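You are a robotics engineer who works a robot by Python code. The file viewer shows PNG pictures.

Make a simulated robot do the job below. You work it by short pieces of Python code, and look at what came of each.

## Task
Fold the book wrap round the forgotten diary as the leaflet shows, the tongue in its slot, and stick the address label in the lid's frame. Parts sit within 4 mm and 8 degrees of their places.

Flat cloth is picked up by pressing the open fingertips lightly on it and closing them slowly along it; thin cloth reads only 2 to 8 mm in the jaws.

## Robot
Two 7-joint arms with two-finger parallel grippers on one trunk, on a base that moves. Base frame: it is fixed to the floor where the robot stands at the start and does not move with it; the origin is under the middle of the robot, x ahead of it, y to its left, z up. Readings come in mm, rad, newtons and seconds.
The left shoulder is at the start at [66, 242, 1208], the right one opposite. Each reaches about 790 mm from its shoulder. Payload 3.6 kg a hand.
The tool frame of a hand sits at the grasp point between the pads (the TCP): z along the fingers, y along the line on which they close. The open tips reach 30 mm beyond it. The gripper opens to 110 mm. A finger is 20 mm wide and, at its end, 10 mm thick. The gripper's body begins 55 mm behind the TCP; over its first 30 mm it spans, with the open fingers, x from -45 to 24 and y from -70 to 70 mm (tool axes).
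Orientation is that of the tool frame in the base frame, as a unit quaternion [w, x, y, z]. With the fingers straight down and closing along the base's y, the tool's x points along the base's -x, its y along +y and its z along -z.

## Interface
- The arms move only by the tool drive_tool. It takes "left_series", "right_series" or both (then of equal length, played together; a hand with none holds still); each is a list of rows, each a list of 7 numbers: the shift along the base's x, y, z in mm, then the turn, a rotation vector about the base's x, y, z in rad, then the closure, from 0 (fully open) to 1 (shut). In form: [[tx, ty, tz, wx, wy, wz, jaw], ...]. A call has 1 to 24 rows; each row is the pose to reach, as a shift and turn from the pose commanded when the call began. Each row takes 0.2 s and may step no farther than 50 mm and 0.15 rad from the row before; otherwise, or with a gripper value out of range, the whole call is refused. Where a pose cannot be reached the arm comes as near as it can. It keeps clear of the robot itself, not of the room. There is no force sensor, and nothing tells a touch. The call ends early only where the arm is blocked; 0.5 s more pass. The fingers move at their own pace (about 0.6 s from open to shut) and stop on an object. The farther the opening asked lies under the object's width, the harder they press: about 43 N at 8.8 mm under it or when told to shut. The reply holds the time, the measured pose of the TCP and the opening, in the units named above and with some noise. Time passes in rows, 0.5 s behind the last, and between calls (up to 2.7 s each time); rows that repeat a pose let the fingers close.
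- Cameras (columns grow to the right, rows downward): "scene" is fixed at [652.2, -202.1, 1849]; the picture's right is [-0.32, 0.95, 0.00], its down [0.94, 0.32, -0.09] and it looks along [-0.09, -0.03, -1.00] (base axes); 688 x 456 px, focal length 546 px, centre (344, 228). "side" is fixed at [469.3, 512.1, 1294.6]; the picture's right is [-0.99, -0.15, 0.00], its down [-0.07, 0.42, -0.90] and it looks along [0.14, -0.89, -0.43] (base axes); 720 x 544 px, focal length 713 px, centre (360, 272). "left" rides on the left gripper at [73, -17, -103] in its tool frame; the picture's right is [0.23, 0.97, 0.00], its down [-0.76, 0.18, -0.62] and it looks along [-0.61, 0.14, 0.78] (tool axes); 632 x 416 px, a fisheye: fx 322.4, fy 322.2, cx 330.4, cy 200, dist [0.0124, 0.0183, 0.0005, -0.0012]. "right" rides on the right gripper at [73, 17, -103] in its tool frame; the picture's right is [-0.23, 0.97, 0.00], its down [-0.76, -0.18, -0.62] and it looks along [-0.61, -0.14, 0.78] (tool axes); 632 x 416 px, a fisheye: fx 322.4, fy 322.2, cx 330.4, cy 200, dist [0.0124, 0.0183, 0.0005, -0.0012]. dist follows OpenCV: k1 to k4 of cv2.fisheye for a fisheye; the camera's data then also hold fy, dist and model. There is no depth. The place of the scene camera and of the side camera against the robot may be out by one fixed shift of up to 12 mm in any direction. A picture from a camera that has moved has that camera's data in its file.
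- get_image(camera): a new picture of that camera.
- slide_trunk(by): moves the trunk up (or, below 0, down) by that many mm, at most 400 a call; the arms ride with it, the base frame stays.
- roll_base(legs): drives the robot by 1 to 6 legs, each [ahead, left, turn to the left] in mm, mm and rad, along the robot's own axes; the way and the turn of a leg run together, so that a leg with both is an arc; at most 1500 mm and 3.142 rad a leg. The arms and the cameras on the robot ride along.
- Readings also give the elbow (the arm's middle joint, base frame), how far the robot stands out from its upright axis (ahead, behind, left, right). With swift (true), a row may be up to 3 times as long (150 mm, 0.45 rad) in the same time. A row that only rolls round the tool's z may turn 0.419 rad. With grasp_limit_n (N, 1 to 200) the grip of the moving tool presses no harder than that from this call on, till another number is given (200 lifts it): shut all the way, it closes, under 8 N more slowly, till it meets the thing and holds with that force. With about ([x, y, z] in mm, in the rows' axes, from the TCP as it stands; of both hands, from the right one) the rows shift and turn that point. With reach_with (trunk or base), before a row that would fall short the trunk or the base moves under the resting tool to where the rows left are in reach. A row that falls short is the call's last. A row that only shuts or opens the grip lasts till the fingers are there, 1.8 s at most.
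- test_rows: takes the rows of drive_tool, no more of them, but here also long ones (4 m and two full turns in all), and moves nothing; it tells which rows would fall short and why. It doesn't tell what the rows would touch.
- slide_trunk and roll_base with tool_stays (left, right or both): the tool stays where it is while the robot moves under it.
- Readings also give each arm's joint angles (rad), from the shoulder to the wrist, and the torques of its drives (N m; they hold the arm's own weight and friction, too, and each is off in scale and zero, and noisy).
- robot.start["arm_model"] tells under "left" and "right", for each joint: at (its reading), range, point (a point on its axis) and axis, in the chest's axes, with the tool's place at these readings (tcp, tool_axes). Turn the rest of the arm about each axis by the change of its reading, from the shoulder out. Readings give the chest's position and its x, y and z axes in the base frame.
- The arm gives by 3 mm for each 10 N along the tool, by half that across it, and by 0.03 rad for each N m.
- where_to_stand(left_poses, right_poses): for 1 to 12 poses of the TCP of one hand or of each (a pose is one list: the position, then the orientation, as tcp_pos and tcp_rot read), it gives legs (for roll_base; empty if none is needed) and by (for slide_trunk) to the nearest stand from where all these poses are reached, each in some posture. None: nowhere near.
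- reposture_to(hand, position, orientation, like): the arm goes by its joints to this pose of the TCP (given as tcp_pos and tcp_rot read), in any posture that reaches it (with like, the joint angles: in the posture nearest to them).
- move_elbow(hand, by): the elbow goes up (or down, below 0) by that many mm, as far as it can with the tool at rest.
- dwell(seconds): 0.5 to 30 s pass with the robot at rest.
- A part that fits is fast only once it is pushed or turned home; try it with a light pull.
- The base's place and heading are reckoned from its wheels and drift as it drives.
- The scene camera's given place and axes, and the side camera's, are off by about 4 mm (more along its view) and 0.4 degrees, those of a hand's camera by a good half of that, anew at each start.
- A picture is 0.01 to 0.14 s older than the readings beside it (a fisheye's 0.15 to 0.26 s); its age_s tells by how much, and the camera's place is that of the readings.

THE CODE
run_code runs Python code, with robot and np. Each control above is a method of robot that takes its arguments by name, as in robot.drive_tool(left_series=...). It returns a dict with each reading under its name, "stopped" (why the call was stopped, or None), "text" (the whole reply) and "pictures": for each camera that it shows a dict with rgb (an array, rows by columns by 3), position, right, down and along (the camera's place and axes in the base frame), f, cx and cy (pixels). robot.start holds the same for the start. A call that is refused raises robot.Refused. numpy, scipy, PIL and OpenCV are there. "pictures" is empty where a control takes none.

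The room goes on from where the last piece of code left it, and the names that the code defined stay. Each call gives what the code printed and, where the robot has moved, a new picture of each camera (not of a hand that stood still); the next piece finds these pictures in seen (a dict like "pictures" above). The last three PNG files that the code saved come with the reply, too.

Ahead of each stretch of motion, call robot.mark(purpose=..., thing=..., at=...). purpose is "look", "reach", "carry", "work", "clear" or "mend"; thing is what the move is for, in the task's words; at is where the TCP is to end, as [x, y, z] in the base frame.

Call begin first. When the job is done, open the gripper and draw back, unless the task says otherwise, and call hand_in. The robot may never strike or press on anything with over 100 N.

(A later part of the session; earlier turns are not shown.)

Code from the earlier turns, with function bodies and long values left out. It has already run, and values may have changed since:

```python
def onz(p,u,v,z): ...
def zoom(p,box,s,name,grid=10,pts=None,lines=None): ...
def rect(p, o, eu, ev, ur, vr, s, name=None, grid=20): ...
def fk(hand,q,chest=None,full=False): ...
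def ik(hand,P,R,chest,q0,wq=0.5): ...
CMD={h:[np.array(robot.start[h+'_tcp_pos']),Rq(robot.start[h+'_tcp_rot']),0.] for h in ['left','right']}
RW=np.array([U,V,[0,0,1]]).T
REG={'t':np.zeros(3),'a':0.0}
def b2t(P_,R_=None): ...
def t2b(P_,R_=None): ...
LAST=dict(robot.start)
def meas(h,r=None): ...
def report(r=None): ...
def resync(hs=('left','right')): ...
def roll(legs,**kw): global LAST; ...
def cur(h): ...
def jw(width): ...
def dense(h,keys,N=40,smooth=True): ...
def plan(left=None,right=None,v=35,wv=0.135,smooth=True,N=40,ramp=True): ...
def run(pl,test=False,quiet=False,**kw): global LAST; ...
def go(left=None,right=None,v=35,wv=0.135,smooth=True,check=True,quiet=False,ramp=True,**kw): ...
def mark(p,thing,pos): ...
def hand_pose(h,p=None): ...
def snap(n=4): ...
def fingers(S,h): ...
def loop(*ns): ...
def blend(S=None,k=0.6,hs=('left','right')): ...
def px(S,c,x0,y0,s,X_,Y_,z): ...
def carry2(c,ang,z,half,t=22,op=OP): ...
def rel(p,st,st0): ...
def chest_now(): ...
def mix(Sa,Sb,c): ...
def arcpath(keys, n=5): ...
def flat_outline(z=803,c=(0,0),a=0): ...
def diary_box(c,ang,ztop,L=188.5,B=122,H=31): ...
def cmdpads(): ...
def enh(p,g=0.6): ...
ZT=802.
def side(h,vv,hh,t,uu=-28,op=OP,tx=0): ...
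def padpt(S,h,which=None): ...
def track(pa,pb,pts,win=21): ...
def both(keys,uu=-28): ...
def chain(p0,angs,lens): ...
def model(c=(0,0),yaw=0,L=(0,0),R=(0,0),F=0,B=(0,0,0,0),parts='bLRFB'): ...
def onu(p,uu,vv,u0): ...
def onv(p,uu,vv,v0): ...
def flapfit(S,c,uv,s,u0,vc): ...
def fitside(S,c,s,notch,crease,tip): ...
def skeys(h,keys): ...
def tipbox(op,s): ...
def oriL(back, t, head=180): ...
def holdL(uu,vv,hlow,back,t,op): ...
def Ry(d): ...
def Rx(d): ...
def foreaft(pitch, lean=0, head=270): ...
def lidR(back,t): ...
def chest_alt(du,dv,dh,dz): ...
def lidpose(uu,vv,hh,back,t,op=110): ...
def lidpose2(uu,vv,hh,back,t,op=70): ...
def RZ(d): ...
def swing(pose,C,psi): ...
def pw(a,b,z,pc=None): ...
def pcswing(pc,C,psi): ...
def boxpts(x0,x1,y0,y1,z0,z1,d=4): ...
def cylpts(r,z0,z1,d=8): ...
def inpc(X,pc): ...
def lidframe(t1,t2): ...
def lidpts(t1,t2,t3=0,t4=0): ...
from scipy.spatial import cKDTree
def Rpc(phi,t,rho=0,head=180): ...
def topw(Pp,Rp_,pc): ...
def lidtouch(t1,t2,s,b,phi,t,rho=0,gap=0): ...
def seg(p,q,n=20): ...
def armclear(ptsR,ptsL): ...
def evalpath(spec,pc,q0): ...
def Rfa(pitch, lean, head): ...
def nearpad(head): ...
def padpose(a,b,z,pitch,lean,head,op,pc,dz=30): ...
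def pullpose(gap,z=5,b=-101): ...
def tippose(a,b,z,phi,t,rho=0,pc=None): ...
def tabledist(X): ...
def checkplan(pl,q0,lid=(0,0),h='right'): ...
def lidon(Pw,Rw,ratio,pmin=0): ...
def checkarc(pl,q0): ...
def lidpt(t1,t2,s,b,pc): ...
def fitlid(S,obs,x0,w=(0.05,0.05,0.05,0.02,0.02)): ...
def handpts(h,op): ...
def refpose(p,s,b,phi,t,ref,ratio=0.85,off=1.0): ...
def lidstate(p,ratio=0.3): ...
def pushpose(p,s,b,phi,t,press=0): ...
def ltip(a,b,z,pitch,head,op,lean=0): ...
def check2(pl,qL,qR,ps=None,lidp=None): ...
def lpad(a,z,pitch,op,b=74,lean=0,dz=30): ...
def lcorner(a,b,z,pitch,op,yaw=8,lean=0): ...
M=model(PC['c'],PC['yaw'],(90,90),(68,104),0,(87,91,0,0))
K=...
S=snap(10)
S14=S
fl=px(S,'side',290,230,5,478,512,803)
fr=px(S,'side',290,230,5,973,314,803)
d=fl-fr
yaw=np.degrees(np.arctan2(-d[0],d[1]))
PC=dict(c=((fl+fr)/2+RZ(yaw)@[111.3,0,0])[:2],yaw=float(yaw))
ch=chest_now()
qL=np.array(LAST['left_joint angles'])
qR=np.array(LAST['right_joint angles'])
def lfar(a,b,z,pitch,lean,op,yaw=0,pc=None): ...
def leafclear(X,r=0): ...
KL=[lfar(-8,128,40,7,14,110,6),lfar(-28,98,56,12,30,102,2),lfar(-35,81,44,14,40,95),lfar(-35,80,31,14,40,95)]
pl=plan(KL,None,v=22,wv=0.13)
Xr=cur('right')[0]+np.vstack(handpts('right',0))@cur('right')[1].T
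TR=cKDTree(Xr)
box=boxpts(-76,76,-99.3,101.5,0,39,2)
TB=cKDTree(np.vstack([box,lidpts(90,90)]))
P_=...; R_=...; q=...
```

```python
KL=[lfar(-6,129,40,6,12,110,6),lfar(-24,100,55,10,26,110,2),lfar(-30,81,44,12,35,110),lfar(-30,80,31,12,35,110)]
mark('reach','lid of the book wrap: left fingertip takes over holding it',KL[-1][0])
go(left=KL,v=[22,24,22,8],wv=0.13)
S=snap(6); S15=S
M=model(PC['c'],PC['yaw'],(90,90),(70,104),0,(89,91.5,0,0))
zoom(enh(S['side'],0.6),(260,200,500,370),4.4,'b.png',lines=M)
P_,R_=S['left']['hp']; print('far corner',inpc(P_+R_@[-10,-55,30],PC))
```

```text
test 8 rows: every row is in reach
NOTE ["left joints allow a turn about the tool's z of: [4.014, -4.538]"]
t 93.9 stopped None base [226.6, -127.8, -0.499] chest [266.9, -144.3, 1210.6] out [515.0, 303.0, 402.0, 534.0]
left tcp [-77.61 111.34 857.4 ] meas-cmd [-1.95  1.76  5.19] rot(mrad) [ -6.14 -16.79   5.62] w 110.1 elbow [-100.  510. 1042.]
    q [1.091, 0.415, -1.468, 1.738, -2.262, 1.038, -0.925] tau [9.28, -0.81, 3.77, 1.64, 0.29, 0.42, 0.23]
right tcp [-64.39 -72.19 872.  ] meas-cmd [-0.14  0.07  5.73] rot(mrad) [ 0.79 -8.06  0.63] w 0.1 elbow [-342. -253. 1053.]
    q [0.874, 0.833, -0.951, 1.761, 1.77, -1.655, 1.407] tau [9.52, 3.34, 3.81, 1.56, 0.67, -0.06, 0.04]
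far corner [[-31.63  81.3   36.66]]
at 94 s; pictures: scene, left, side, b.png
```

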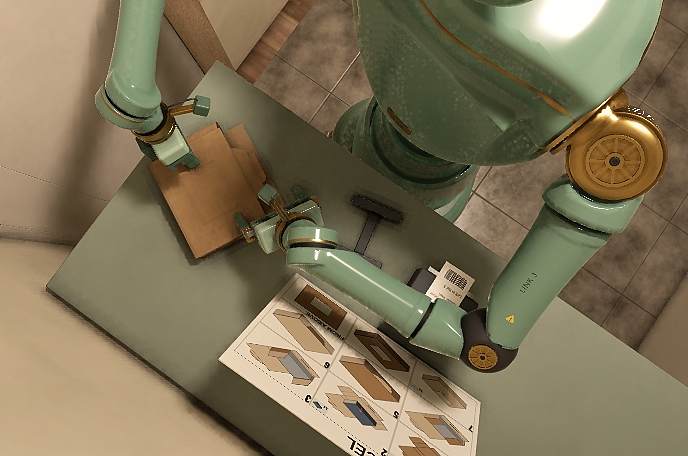

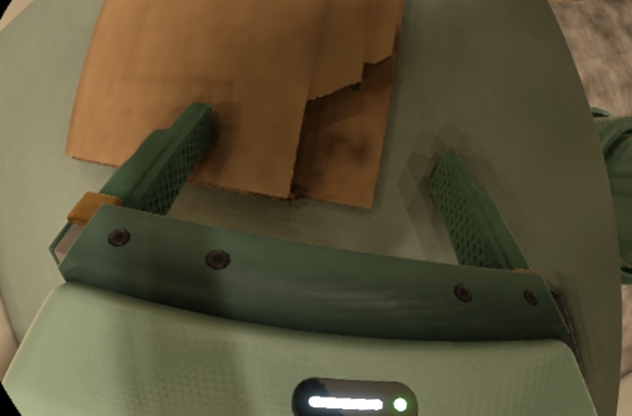

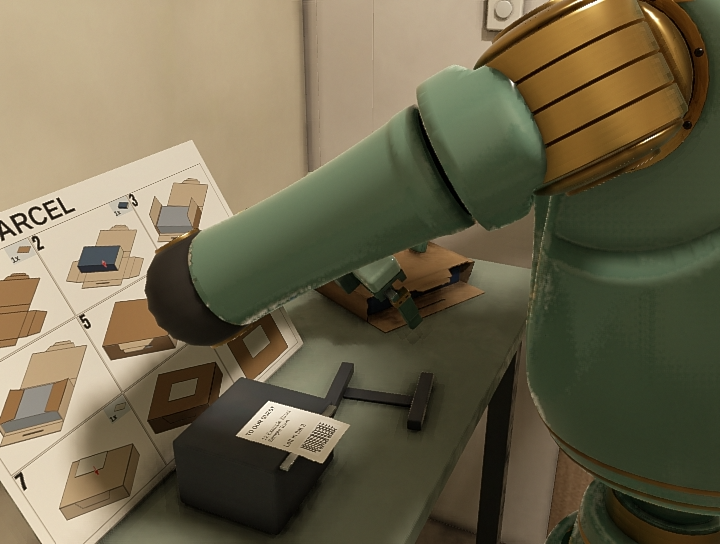

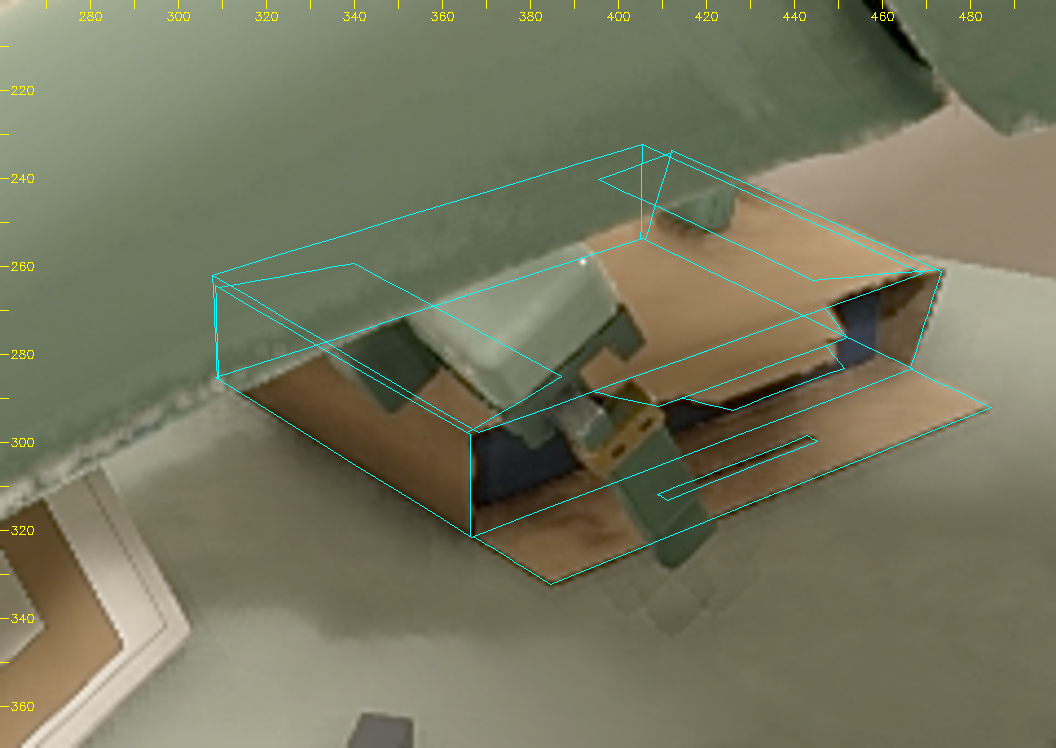

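```python
def rtip(a,b,z,phi,t,op,pc=None):
    p=tippose(a,b,z,phi,t,0,pc); return (p[0],p[1],jw(op))
P_,R_=cur('right'); print(inpc(P_+R_@[0,0,30],PC))
KR=[rtip(12,-54,56,-2,13,0),rtip(72,-8,60,-2,3,110),rtip(93,4,40,-2,0,110),rtip(86.5,5,12,-2,0,110)]
pl=plan(None,KR,v=26,wv=0.13)
PL,RL=S['left']['hp']; XL=np.vstack(handpts('left',110))@RL.T+PL; TL=cKDTree(XL); q=qR
for P_,R_,j in pl['right']:
    F,B=handpts('right',110*(1-j)); q,e=ik('right',P_,R_,ch,q); A=fk('right',q,ch,True)[2]
    print('op %.0f'%(110*(1-j)),'f-box %.1f'%TB.query(inpc(P_+F@R_.T,PC))[0].min(),'L %.0f'%TL.query(P_+np.vstack([F,B])@R_.T)[0].min(),e.round(1),q.round(2),A[3].round(0))
mark('mend','book wrap: fingers behind its back wall, to draw the front wall over the table edge',KR[-1][0])
if run(pl,test=True): run(pl)
S=snap(6); S16=S
zoom(enh(S['right'],0.7),(0,0,632,300),1.7,'a.png',grid=20,lines=M+fingers(S,'right'))
P_,R_=S['right']['hp']; print([inpc(P_+R_@[10,s*60,30],PC) for s in (-1,1)])
```

```text
[[  0.12 -59.11  34.76]]
op 0 f-box 4.5 L 113 0.0 [ 0.91  0.82 -0.98  1.77  1.78 -1.71  1.5 ] [-333. -255. 1058.]
op 16 f-box 13.6 L 104 0.0 [ 1.    0.77 -1.03  1.72  1.79 -1.8   1.63] [-310. -246. 1065.]
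op 48 f-box 13.8 L 86 0.0 [ 1.07  0.68 -1.07  1.61  1.8  -1.87  1.65] [-283. -228. 1068.]
op 75 f-box 14.7 L 81 0.0 [ 1.13  0.59 -1.09  1.48  1.8  -1.92  1.65] [-258. -208. 1072.]
op 110 f-box 17.1 L 84 0.0 [ 1.18  0.49 -1.12  1.35  1.79 -1.97  1.64] [-235. -186. 1078.]
op 110 f-box 9.6 L 91 0.0 [ 1.21  0.4  -1.13  1.18  1.75 -1.95  1.57] [-218. -162. 1079.]
op 110 f-box 4.9 L 77 0.0 [ 1.18  0.36 -1.15  1.11  1.68 -1.9   1.52] [-215. -150. 1070.]
op 110 f-box 0.5 L 72 0.0 [ 1.16  0.36 -1.15  1.11  1.66 -1.87  1.51] [-219. -149. 1064.]
test 8 rows: every row is in reach
NOTE ["right joints allow a turn about the tool's z of: [1.396, -4.363]"]
t 95.9 stopped None base [226.6, -127.9, -0.499] chest [266.4, -143.3, 1210.4] out [629.0, 303.0, 403.0, 404.0]
left tcp [-77.46 111.18 857.2 ] meas-cmd [-1.79  1.59  4.99] rot(mrad) [ -8.17 -19.76   9.45] w 109.9 elbow [-103.  509. 1039.]
    q [1.089, 0.417, -1.468, 1.744, -2.269, 1.035, -0.92] tau [8.86, -1.13, 4.11, 1.48, 0.11, 0.31, 0.2]
right tcp [ 46.25 -44.33 845.4 ] meas-cmd [1.06 1.04 0.42] rot(mrad) [-2.42  3.73  8.23] w 109.4 elbow [-217. -147. 1063.]
    q [1.164, 0.36, -1.154, 1.107, 1.662, -1.874, 1.503] tau [19.64, 0.6, 6.67, 2.15, 0.83, 0.28, 0.18]
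[array([[ 77.87, -53.95,  12.68]]), array([[76.84, 66.05, 12.35]])]
at 96 s; pictures: scene, right, side, a.png
```

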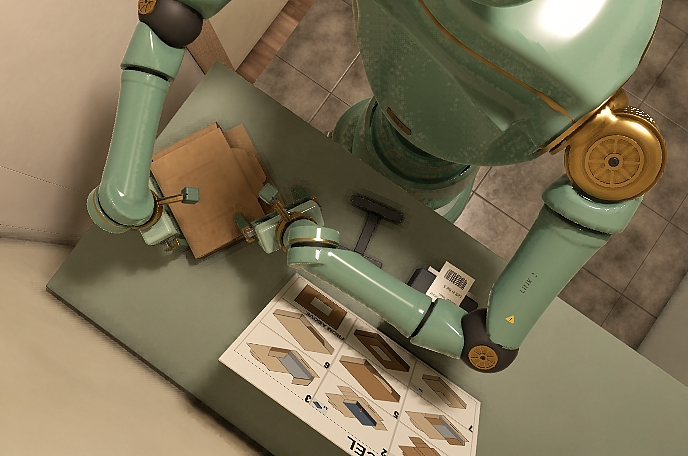

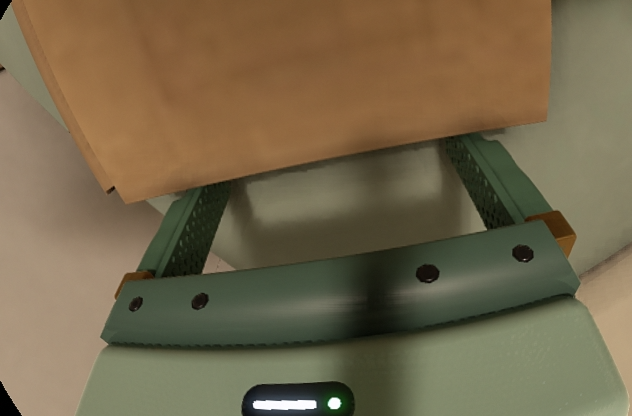

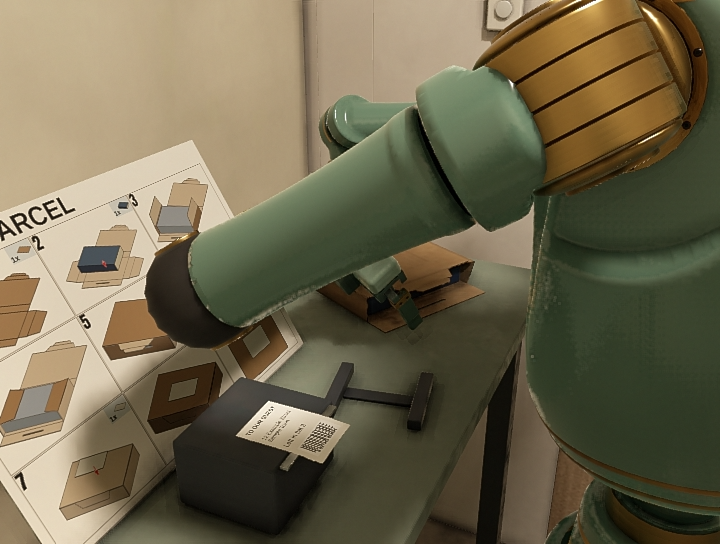

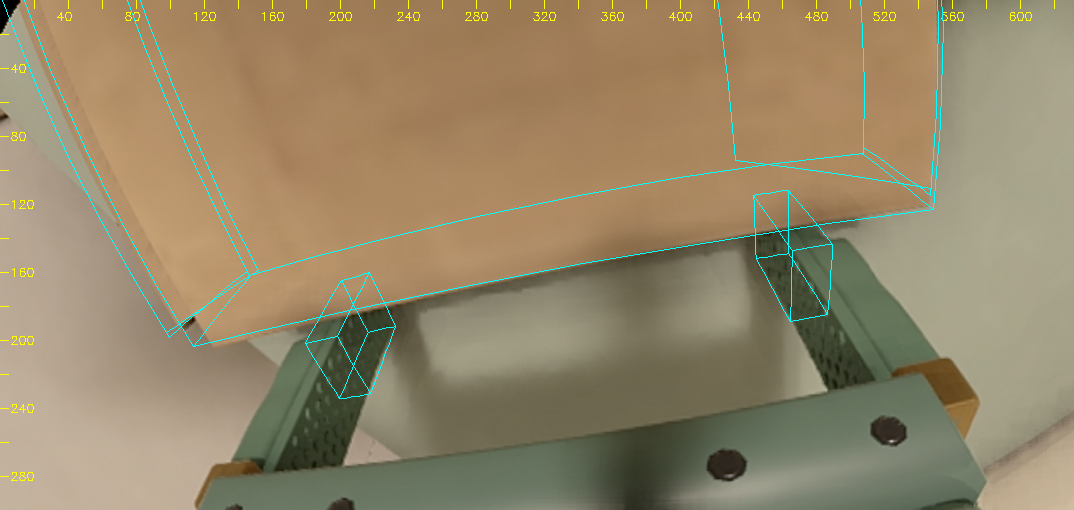

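```python
mark('mend','book wrap: draw it toward the table edge',cur('right')[0]+[-99,21,0])
roll([[-101,0,0]])
S=snap(8); S17=S
im=rect(enh(S['scene'],0.75),np.array([0,0,ZT]),np.array([1.,0,0]),np.array([0,1.,0]),(-340,60),(-200,280),2.2,'a.png',grid=20)
zoom(mix(S16,S17,'left'),(40,0,600,280),1.9,'b.png',grid=20)
zoom(enh(S['side'],0.6),(340,230,580,400),4.4,'c.png')
```

```text
time: 99.7
left_tcp_pos: [483.9, -311.9, 856.8]
left_tcp_rot: [-0.229, -0.347, 0.882, -0.22]
left_grip_width: 109.9
left_joint angles: [1.089, 0.415, -1.466, 1.74, -2.267, 1.033, -0.922]
left_joint to
t 99.7 stopped None base [138.4, -77.2, -0.498] chest [178.7, -98.1, 1209.6] out [628.0, 301.0, 402.0, 405.0]
left tcp [-173.91  131.03  856.8 ] meas-cmd [ 0.62 -2.43  4.59] rot(mrad) [ -8.49 -20.31   6.68] w 109.9 elbow [-198.  528. 1039.]
    q [1.089, 0.415, -1.466, 1.74, -2.267, 1.033, -0.922] tau [8.95, -1.16, 3.89, 2.36, 0.37, 0.57, 0.19]
right tcp [-51.77 -25.15 844.5 ] meas-cmd [ 1.75 -3.78 -0.48] rot(mrad) [-1.27 -4.34 -1.76] w 109.0 elbow [-318. -130. 1067.]
    q [1.161, 0.365, -1.152, 1.112, 1.656, -1.868, 1.508] tau [20.99, -0.28, 7.02, 3.04, 1.04, 0.14, -0.05]
at 100 s; pictures: scene, right, left, side, a.png, b.png, c.png
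```

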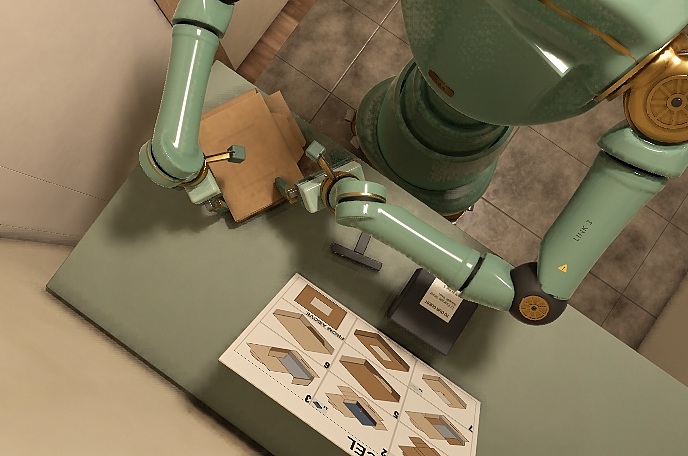

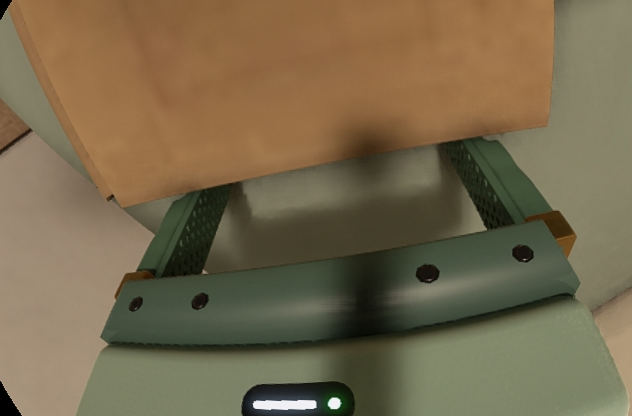

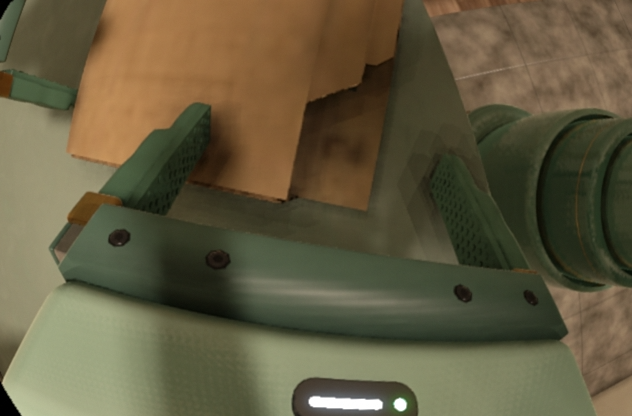

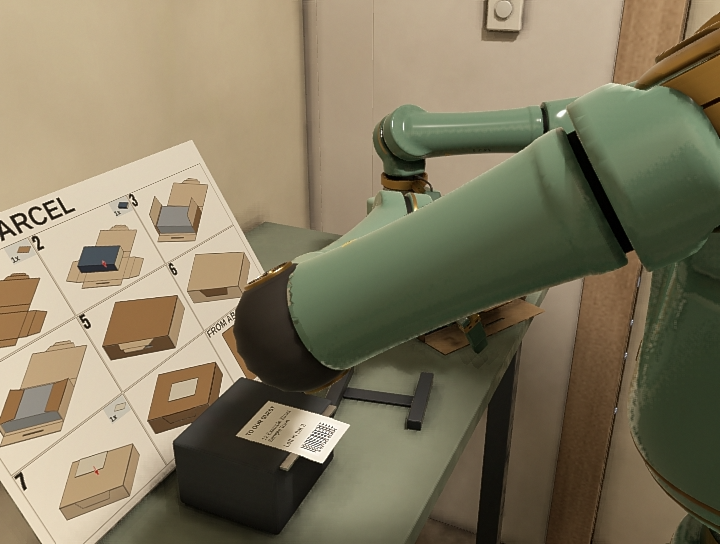

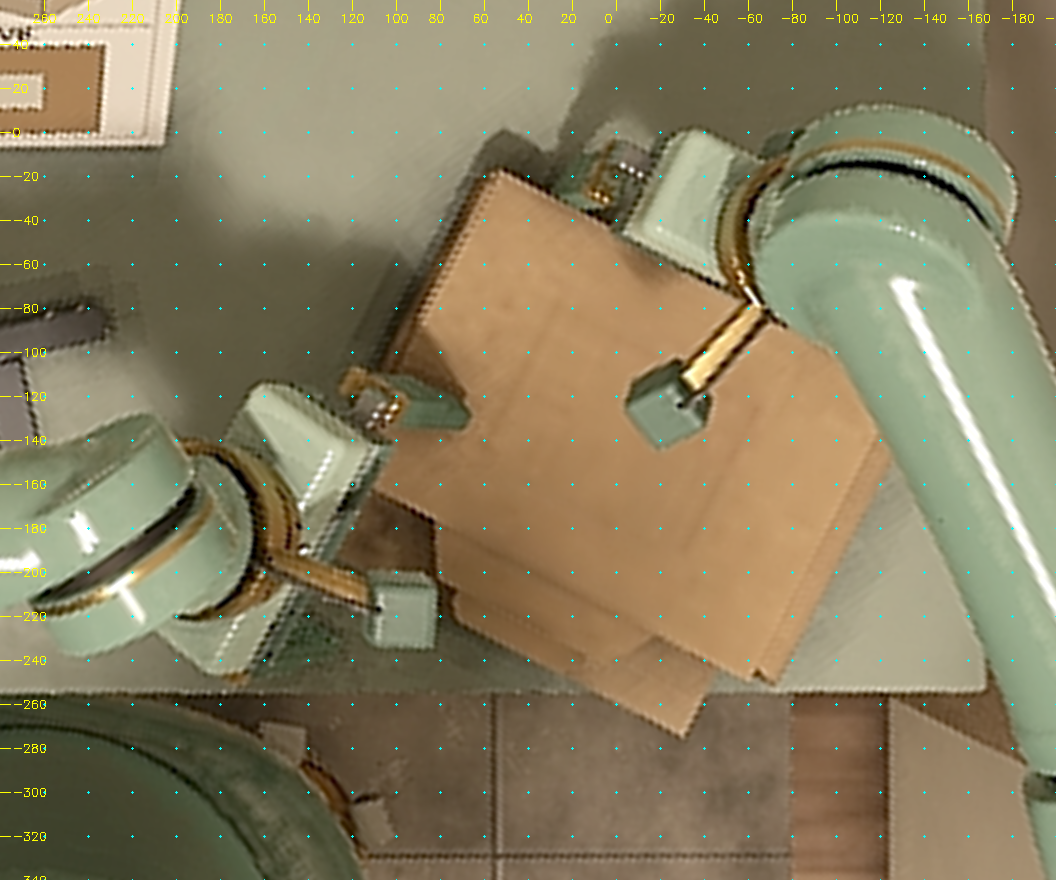

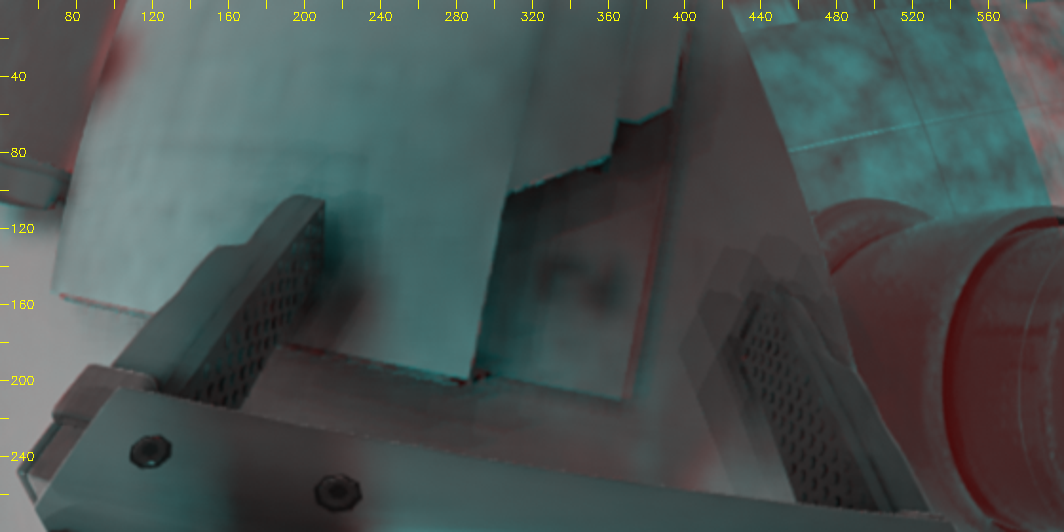

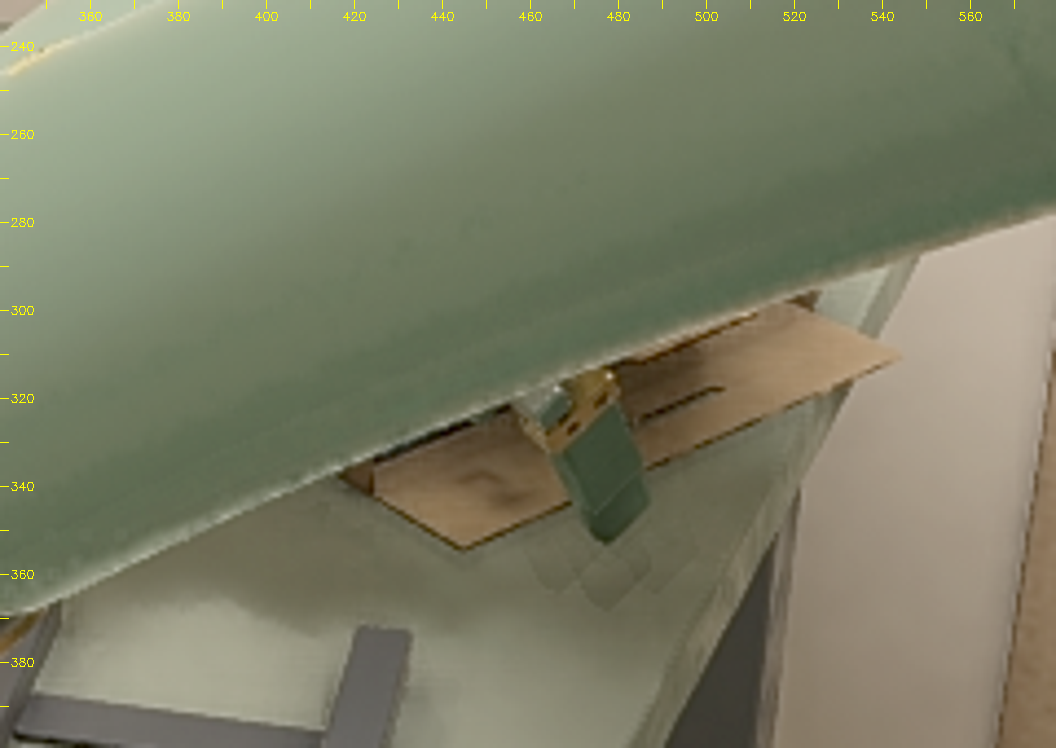

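```python
print(REG)
fl=px(S,'side',340,230,4.4,464,548,803); fr=px(S,'side',340,230,4.4,903,356,803); print(fl,fr,np.linalg.norm(fl-fr))
d=fl-fr; yaw=np.degrees(np.arctan2(-d[0],d[1])); PC1=PC; PC=dict(c=((fl+fr)/2+RZ(yaw)@[111.3,0,0])[:2],yaw=float(yaw)); print(PC)
# same features in the hand cameras before and after the drive
for Sx,pcx,uvL,uvR in ((S16,PC1,(372.5,209),[(126.5,203),(546,122)]),(S17,PC,(367.5,210),[(121,207),(548,125.5)])):
    print('L',inpc(onz(Sx['left'],*uvL,802),pcx),'R',[inpc(onz(Sx['right'],*p,843),pcx) for p in uvR])
M=model(PC['c'],PC['yaw'],(90,90),(76,104),0,(90,90.5,0,0))
zoom(enh(S['left'],0.7),(40,0,600,280),1.9,'b.png',grid=20,lines=M+[[(-254.5,-167.5,ZT),(-254.5,300,ZT)]])
zoom(enh(S['right'],0.7),(0,0,632,300),1.7,'a.png',grid=20,lines=M+[[(-254.5,-167.5,ZT),(293,-167.5,ZT)]])
zoom(enh(S['scene'],0.7),(180,60,340,240),5.5,'c.png',lines=M)
```

```text
{'t': array([-3., -1.,  0.]), 'a': 0.0}
[-183.91  146.58  803.  ] [-275.11  -29.1   803.  ] 197.93590970097088
{'c': array([-130.73,    7.46]), 'yaw': -27.434852843226658}
L [[-112.92   98.15   -1.  ]] R [array([[ 75.28, -90.22,  40.  ]]), array([[73.36, 97.67, 40.  ]])]
L [[-114.13   99.15   -1.  ]] R [array([[ 73.84, -93.53,  40.  ]]), array([[ 72.14, 100.33,  40.  ]])]
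at 100 s; pictures: b.png, a.png, c.png
```

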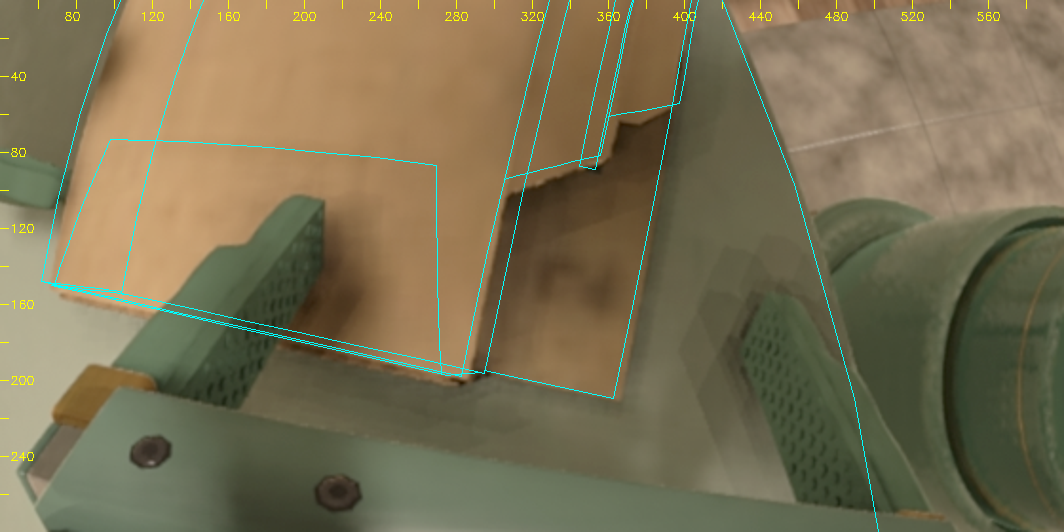

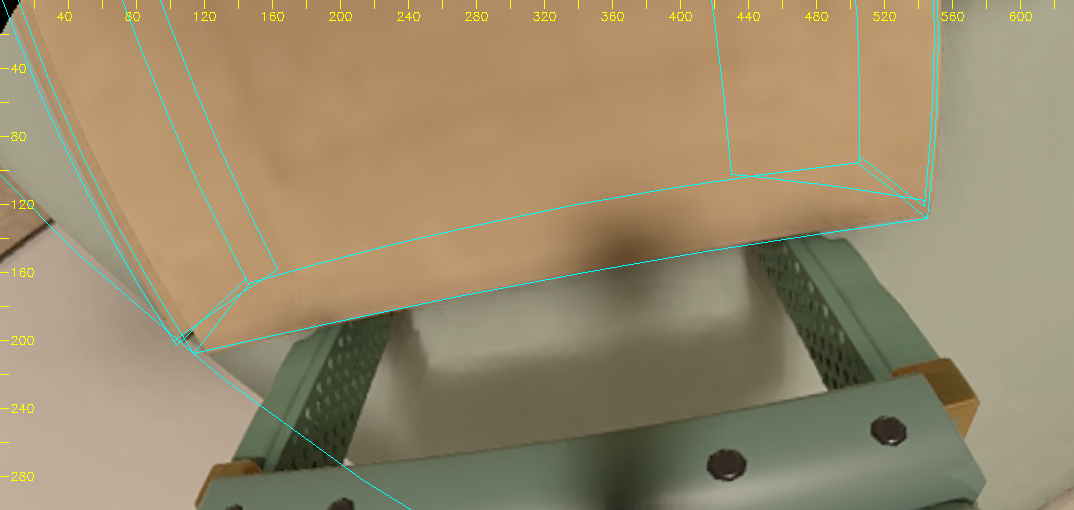

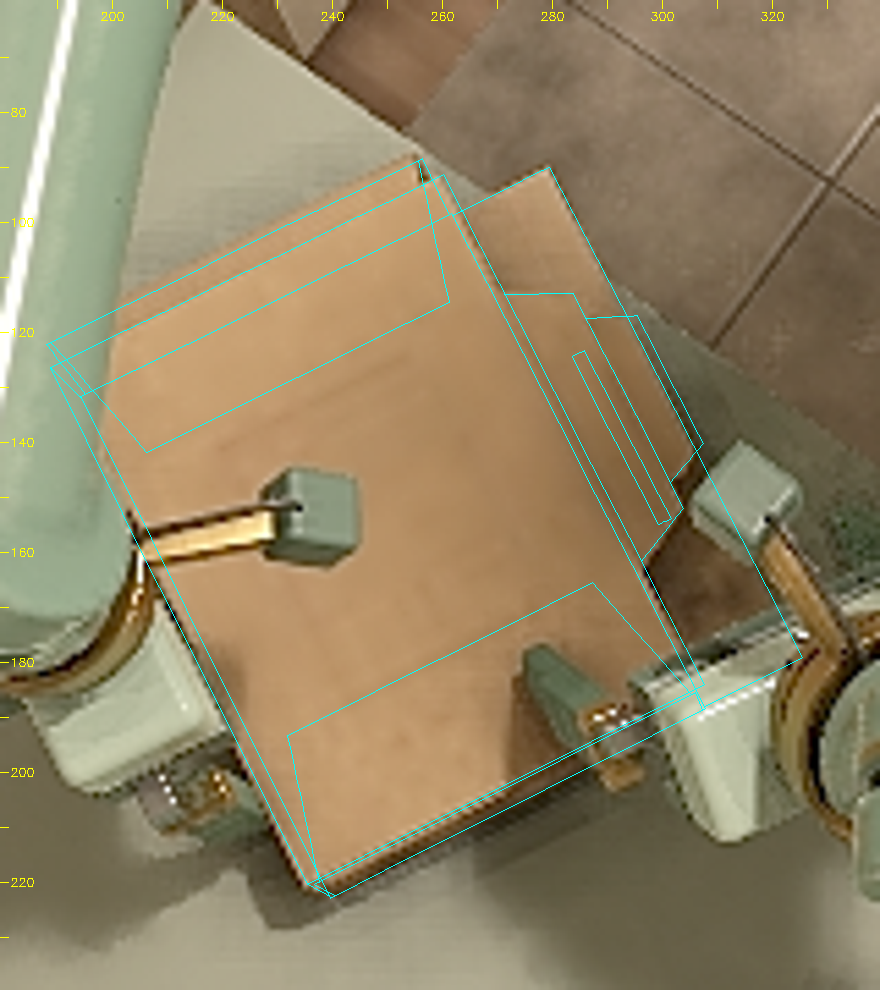

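```python
for h in CMD: CMD[h][0]=CMD[h][0]+RW@np.array([1.5,-4.3,0])
REG['t']=REG['t']+[1.3,-0.7,0]
zoom(enh(S14['side'],0.55),(440,250,495,305),16,'a.png',lines=diary_box(pw(1.5,-2.6,0,PC1)[:2],PC1['yaw']+90,835)[1:3])
ch=chest_now(); qL=np.array(LAST['left_joint angles']); qR=np.array(LAST['right_joint angles'])
def redge(a,b,z,phi,t,op=0):
    R_=Rpc(phi,t); return (*topw(np.array([a,b,z])-R_@[0,op/2+9.5,30],R_,PC),jw(op))
P_,R_=cur('right'); print(inpc(P_+R_@[0,0,30],PC))
KR=[rtip(95,-40,16,-1,3,75),rtip(92,-112,22,0,8,0),redge(50,-123,26,2,14),redge(-22,-116,26,4,16),redge(-24,-99,26,4,16)]
pl=plan(None,KR,v=[26,26,26,26,8],wv=0.13)
S=snap(4); PL,RL=S['left']['hp']; XL=np.vstack(handpts('left',110))@RL.T+PL; TL=cKDTree(XL); q=qR
box=np.vstack([boxpts(-73,74.5,-100,101,0,39,2),boxpts(-72,72,-111,-100,25,37,2)]); TB=cKDTree(np.vstack([box,lidpts(90,90)]))
for P_,R_,j in pl['right']:
    F,B=handpts('right',110*(1-j)); q,e=ik('right',P_,R_,ch,q); A=fk('right',q,ch,True)[2]
    print('op %.0f'%(110*(1-j)),inpc(P_+R_@[0,0,30],PC)[0].round(0),'f-box %.1f'%TB.query(inpc(P_+F@R_.T,PC))[0].min(),'L %.0f'%TL.query(P_+np.vstack([F,B])@R_.T)[0].min(),e.round(1),q.round(2),A[3].round(0))
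run(pl,test=True)
```

```text
[[85.55  6.83 12.  ]]
op 99 [90. -5. 13.] f-box 4.6 L 85 0.0 [ 1.15  0.4  -1.14  1.13  1.66 -1.86  1.48] [-321. -140. 1064.]
op 81 [ 94. -30.  15.] f-box 9.2 L 110 0.0 [ 1.13  0.48 -1.11  1.19  1.67 -1.83  1.45] [-336. -161. 1063.]
op 59 [ 97. -55.  17.] f-box 12.3 L 128 0.0 [ 1.11  0.55 -1.08  1.24  1.68 -1.81  1.41] [-352. -180. 1063.]
op 38 [ 99. -80.  19.] f-box 14.4 L 144 0.0 [ 1.08  0.62 -1.05  1.28  1.7  -1.78  1.36] [-368. -197. 1064.]
op 14 [  97. -105.   21.] f-box 12.5 L 162 0.0 [ 1.05  0.7  -1.02  1.33  1.71 -1.75  1.31] [-387. -214. 1065.]
op 0 [  79. -119.   23.] f-box 1.0 L 166 0.0 [ 0.98  0.8  -0.99  1.47  1.72 -1.68  1.3 ] [-416. -233. 1065.]
op 0 [  56. -129.   24.] f-box 9.0 L 171 0.0 [ 0.9   0.9  -0.96  1.6   1.72 -1.6   1.28] [-447. -250. 1067.]
op 0 [  32. -136.   24.] f-box 15.3 L 172 0.0 [ 0.83  0.98 -0.94  1.73  1.69 -1.53  1.3 ] [-472. -261. 1071.]
op 0 [   7. -134.   24.] f-box 13.8 L 169 0.0 [ 0.78  1.03 -0.94  1.84  1.65 -1.48  1.35] [-489. -268. 1075.]
op 0 [ -18. -128.   23.] f-box 7.7 L 165 0.0 [ 0.73  1.07 -0.95  1.95  1.59 -1.44  1.41] [-503. -272. 1077.]
op 0 [ -25. -119.   23.] f-box 0.9 L 158 0.0 [ 0.73  1.06 -0.95  1.98  1.57 -1.44  1.45] [-501. -270. 1074.]
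op 0 [ -26. -111.   23.] f-box 0.2 L 150 0.0 [ 0.73  1.04 -0.96  1.98  1.56 -1.45  1.47] [-497. -267. 1071.]
op 0 [ -24. -108.   23.] f-box 0.1 L 147 0.0 [ 0.74  1.03 -0.96  1.97  1.56 -1.46  1.48] [-493. -266. 1069.]
test 13 rows: every row is in reach
at 100 s; pictures: scene, side, a.png
```

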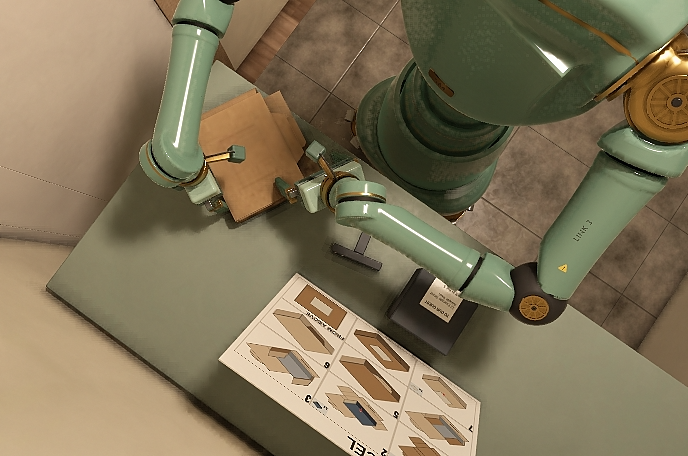

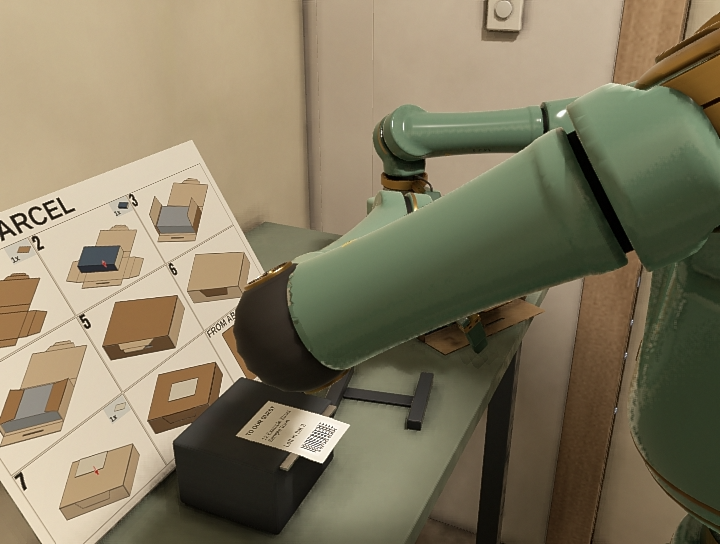

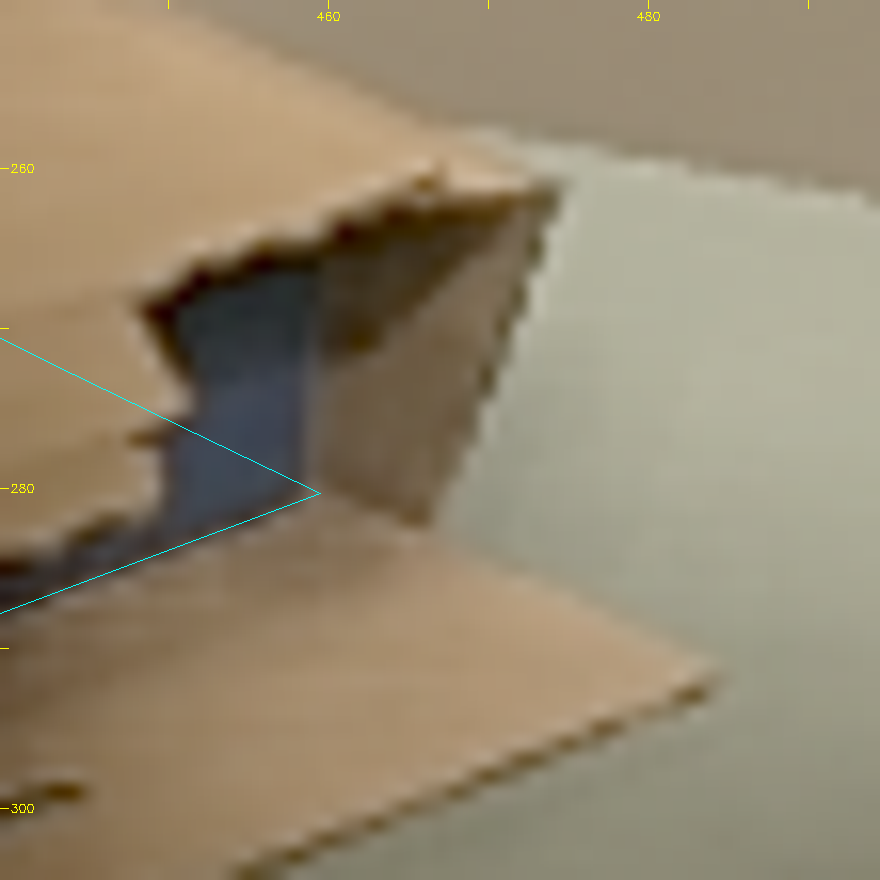

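```python
cp=S['scene']['position']; k=cp[2]/(cp[2]-802); print(cp,[cp[1]+(v_-cp[1])*k for v_ in (-124,-80)])
def runcheck(pl,q,TBx=None):
    for P_,R_,j in pl['right']:
        F,B=handpts('right',110*(1-j)); q,e=ik('right',P_,R_,ch,q); A=fk('right',q,ch,True)[2]; Fw=P_+F@R_.T; Bw=P_+B@R_.T
        print('op %.0f'%(110*(1-j)),inpc(P_+R_@[0,0,30],PC)[0].round(0),'f-box %.1f'%(TBx or TB).query(inpc(Fw,PC))[0].min(),'b-box %.0f'%(TBx or TB).query(inpc(Bw,PC))[0].min(),'table %.0f %.0f'%(tabledist(Fw),tabledist(Bw)),'L %.0f'%TL.query(np.vstack([Fw,Bw]))[0].min(),e.round(1),q.round(2),A[3].round(0),A[5].round(0))
    return q
KR=[rtip(96,-50,16,-1,3,70),rtip(95,-126,22,0,8,0),redge(62,-125,26,2,12),redge(-8,-117,26,4,15),redge(-14,-99,26,4,15)]
pl=plan(None,KR,v=[26,26,26,26,8],wv=0.13); q=runcheck(pl,qR)
_sv=list(CMD['right']); CMD['right']=[*t2b(KR[-1][0],KR[-1][1]),1.0]
def rfar(a,b,z,phi,t=0):
    R_=Rpc(phi,t); return (*topw(np.array([a,b,z])-R_@[-10,0,30],R_,PC),1.0)
KH=[redge(-35,-112,26,8,12),rfar(-105,-122,22,22,4),rfar(-128,-96,4,27),rfar(-112,-89,-11,28)]
fw=boxpts(-111.3,-72.7,-99.3,99.3,-1,1,2); TB2=cKDTree(np.vstack([boxpts(-73,74.5,-102,101,0,39,2),lidpts(90,90),fw]))
pl2=plan(None,KH,v=24,wv=0.13); CMD['right']=_sv; print(); q=runcheck(pl2,q,TB2)
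```

```text
[ -47.38  284.63 1842.32] [np.float64(-439.01713810072897), np.float64(-361.0966964614348)]
op 100 [89. -5. 13.] f-box 4.0 b-box 58 table 13 96 L 85 0.0 [ 1.15  0.4  -1.14  1.13  1.66 -1.86  1.49] [-321. -140. 1064.] [ -49.  -44. 1036.]
op 83 [ 94. -30.  15.] f-box 8.9 b-box 58 table 14 97 L 109 0.0 [ 1.13  0.47 -1.12  1.19  1.67 -1.84  1.45] [-335. -160. 1063.] [ -61.  -72. 1037.]
op 65 [ 97. -55.  16.] f-box 12.1 b-box 60 table 15 98 L 127 0.0 [ 1.11  0.55 -1.09  1.23  1.68 -1.82  1.41] [-350. -179. 1063.] [ -73.  -99. 1039.]
op 45 [ 99. -80.  18.] f-box 14.9 b-box 63 table 16 98 L 144 0.0 [ 1.08  0.62 -1.06  1.27  1.69 -1.79  1.36] [-366. -195. 1064.] [ -86. -127. 1040.]
op 26 [ 101. -105.   20.] f-box 16.1 b-box 67 table 19 100 L 163 0.0 [ 1.06  0.68 -1.03  1.3   1.71 -1.77  1.31] [-382. -210. 1066.] [-100. -154. 1042.]
op 0 [  93. -127.   22.] f-box 13.0 b-box 72 table 22 103 L 177 0.0 [ 1.01  0.77 -1.    1.38  1.73 -1.72  1.27] [-405. -227. 1067.] [-121. -176. 1043.]
op 0 [  69. -133.   24.] f-box 12.7 b-box 76 table 23 100 L 176 0.0 [ 0.93  0.87 -0.97  1.54  1.72 -1.64  1.28] [-436. -245. 1067.] [-156. -178. 1043.]
op 0 [  44. -135.   24.] f-box 15.1 b-box 77 table 22 96 L 172 0.0 [ 0.87  0.94 -0.96  1.68  1.69 -1.57  1.31] [-460. -256. 1070.] [-185. -172. 1041.]
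op 0 [  18. -134.   24.] f-box 13.6 b-box 76 table 22 91 L 167 0.0 [ 0.81  1.   -0.95  1.8   1.66 -1.52  1.36] [-479. -264. 1073.] [-210. -161. 1040.]
op 0 [  -6. -128.   24.] f-box 7.6 b-box 74 table 21 87 L 163 0.0 [ 0.76  1.04 -0.95  1.91  1.61 -1.47  1.41] [-494. -269. 1075.] [-234. -146. 1039.]
op 0 [ -11. -120.   24.] f-box 0.6 b-box 72 table 21 87 L 157 0.0 [ 0.76  1.03 -0.96  1.93  1.59 -1.47  1.44] [-492. -267. 1072.] [-235. -137. 1039.]
op 0 [ -14. -112.   24.] f-box 0.4 b-box 70 table 21 87 L 150 0.0 [ 0.77  1.02 -0.97  1.93  1.58 -1.48  1.47] [-488. -265. 1069.] [-234. -129. 1039.]
op 0 [ -14. -108.   24.] f-box 0.1 b-box 69 table 21 87 L 147 0.0 [ 0.77  1.01 -0.97  1.93  1.58 -1.49  1.48] [-485. -263. 1068.] [-232. -126. 1039.]

op 0 [ -21. -113.   24.] f-box 2.3 b-box 70 table 22 90 L 147 0.0 [ 0.75  1.03 -0.98  2.    1.51 -1.49  1.53] [-493. -266. 1070.] [-246. -118. 1040.]
op 0 [ -40. -124.   24.] f-box 12.3 b-box 69 table 21 96 L 150 0.0 [ 0.7   1.08 -0.99  2.11  1.39 -1.49  1.63] [-509. -272. 1075.] [-275. -104. 1040.]
op 0 [ -61. -127.   23.] f-box 15.2 b-box 70 table 20 103 L 147 0.0 [ 0.65  1.11 -1.01  2.23  1.25 -1.52  1.75] [-520. -273. 1075.] [-304.  -84. 1037.]
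op 0 [ -83. -127.   22.] f-box 15.8 b-box 74 table 24 108 L 144 0.0 [ 0.6   1.11 -1.04  2.32  1.14 -1.58  1.87] [-527. -272. 1071.] [-330.  -64. 1034.]
op 0 [-104. -125.   20.] f-box 23.5 b-box 78 table 29 109 L 138 0.0 [ 0.55  1.09 -1.07  2.4   1.02 -1.68  1.99] [-532. -268. 1061.] [-355.  -41. 1029.]
op 0 [-121. -116.   15.] f-box 18.9 b-box 74 table 33 105 L 124 0.0 [ 0.5   1.01 -1.12  2.44  0.92 -1.84  2.12] [-530. -253. 1037.] [-373.  -11. 1021.]
op 0 [-133. -101.    6.] f-box 16.2 b-box 66 table 32 96 L 112 0.0 [ 0.46  0.91 -1.17  2.43  0.85 -1.99  2.21] [-525. -233. 1010.] [-381.   18. 1008.]
op 0 [-130.  -93.  -10.] f-box 11.2 b-box 49 table 23 76 L 98 0.0 [ 0.45  0.85 -1.21  2.36  0.76 -2.    2.23] [-521. -220.  996.] [-380.   32.  988.]
op 0 [-121.  -89.  -16.] f-box 5.3 b-box 40 table 13 66 L 90 0.0 [ 0.46  0.83 -1.21  2.32  0.75 -1.97  2.2 ] [-516. -218.  994.] [-371.   32.  982.]
at 100 s; pictures: none, as the robot has not moved
```

```python
mark('work','right wall of the book wrap: press it upright',KR[-1][0])
go(right=KR,v=[28,28,28,28,7],wv=0.13)
S=snap(6); S18=S
M=model(PC['c'],PC['yaw'],(90,90),(90,90),0,(90,90.5,0,0))
zoom(enh(S['right'],0.7),(200,0,560,260),3,'a.png',grid=20,lines=M+fingers(S,'right'))
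zoom(mix(S17,S18,'scene'),(180,60,340,240),5.5,'c.png')
P_,R_=S['right']['hp']; print(inpc(P_+R_@[0,9.5,30],PC))
```

```text
test 13 rows: every row is in reach
NOTE ["right joints allow a turn about the tool's z of: [1.396, -4.363]"]
t 102.7 stopped None base [138.5, -77.3, -0.498] chest [180.7, -99.0, 1210.0] out [486.0, 301.0, 402.0, 569.0]
left tcp [-172.04  130.19  857.  ] meas-cmd [-0.31  1.72  4.79] rot(mrad) [-10.31 -24.14   8.04] w 109.8 elbow [-195.  530. 1038.]
    q [1.089, 0.419, -1.466, 1.745, -2.272, 1.031, -0.918] tau [11.75, -1.52, 6.7, 3.27, 0.3, -0.23, -0.06]
right tcp [-197.78  -87.25  855.3 ] meas-cmd [ 0.43  0.9  -0.15] rot(mrad) [-0.41 -6.05 -1.36] w 0.2 elbow [-487. -264. 1068.]
    q [0.764, 1.009, -0.969, 1.937, 1.564, -1.482, 1.477] tau [14.08, 4.59, 8.25, 1.84, 0.42, 0.43, 0.1]
[[-13.8  -98.31  25.28]]
at 103 s; pictures: scene, right, side, a.png, c.png
```

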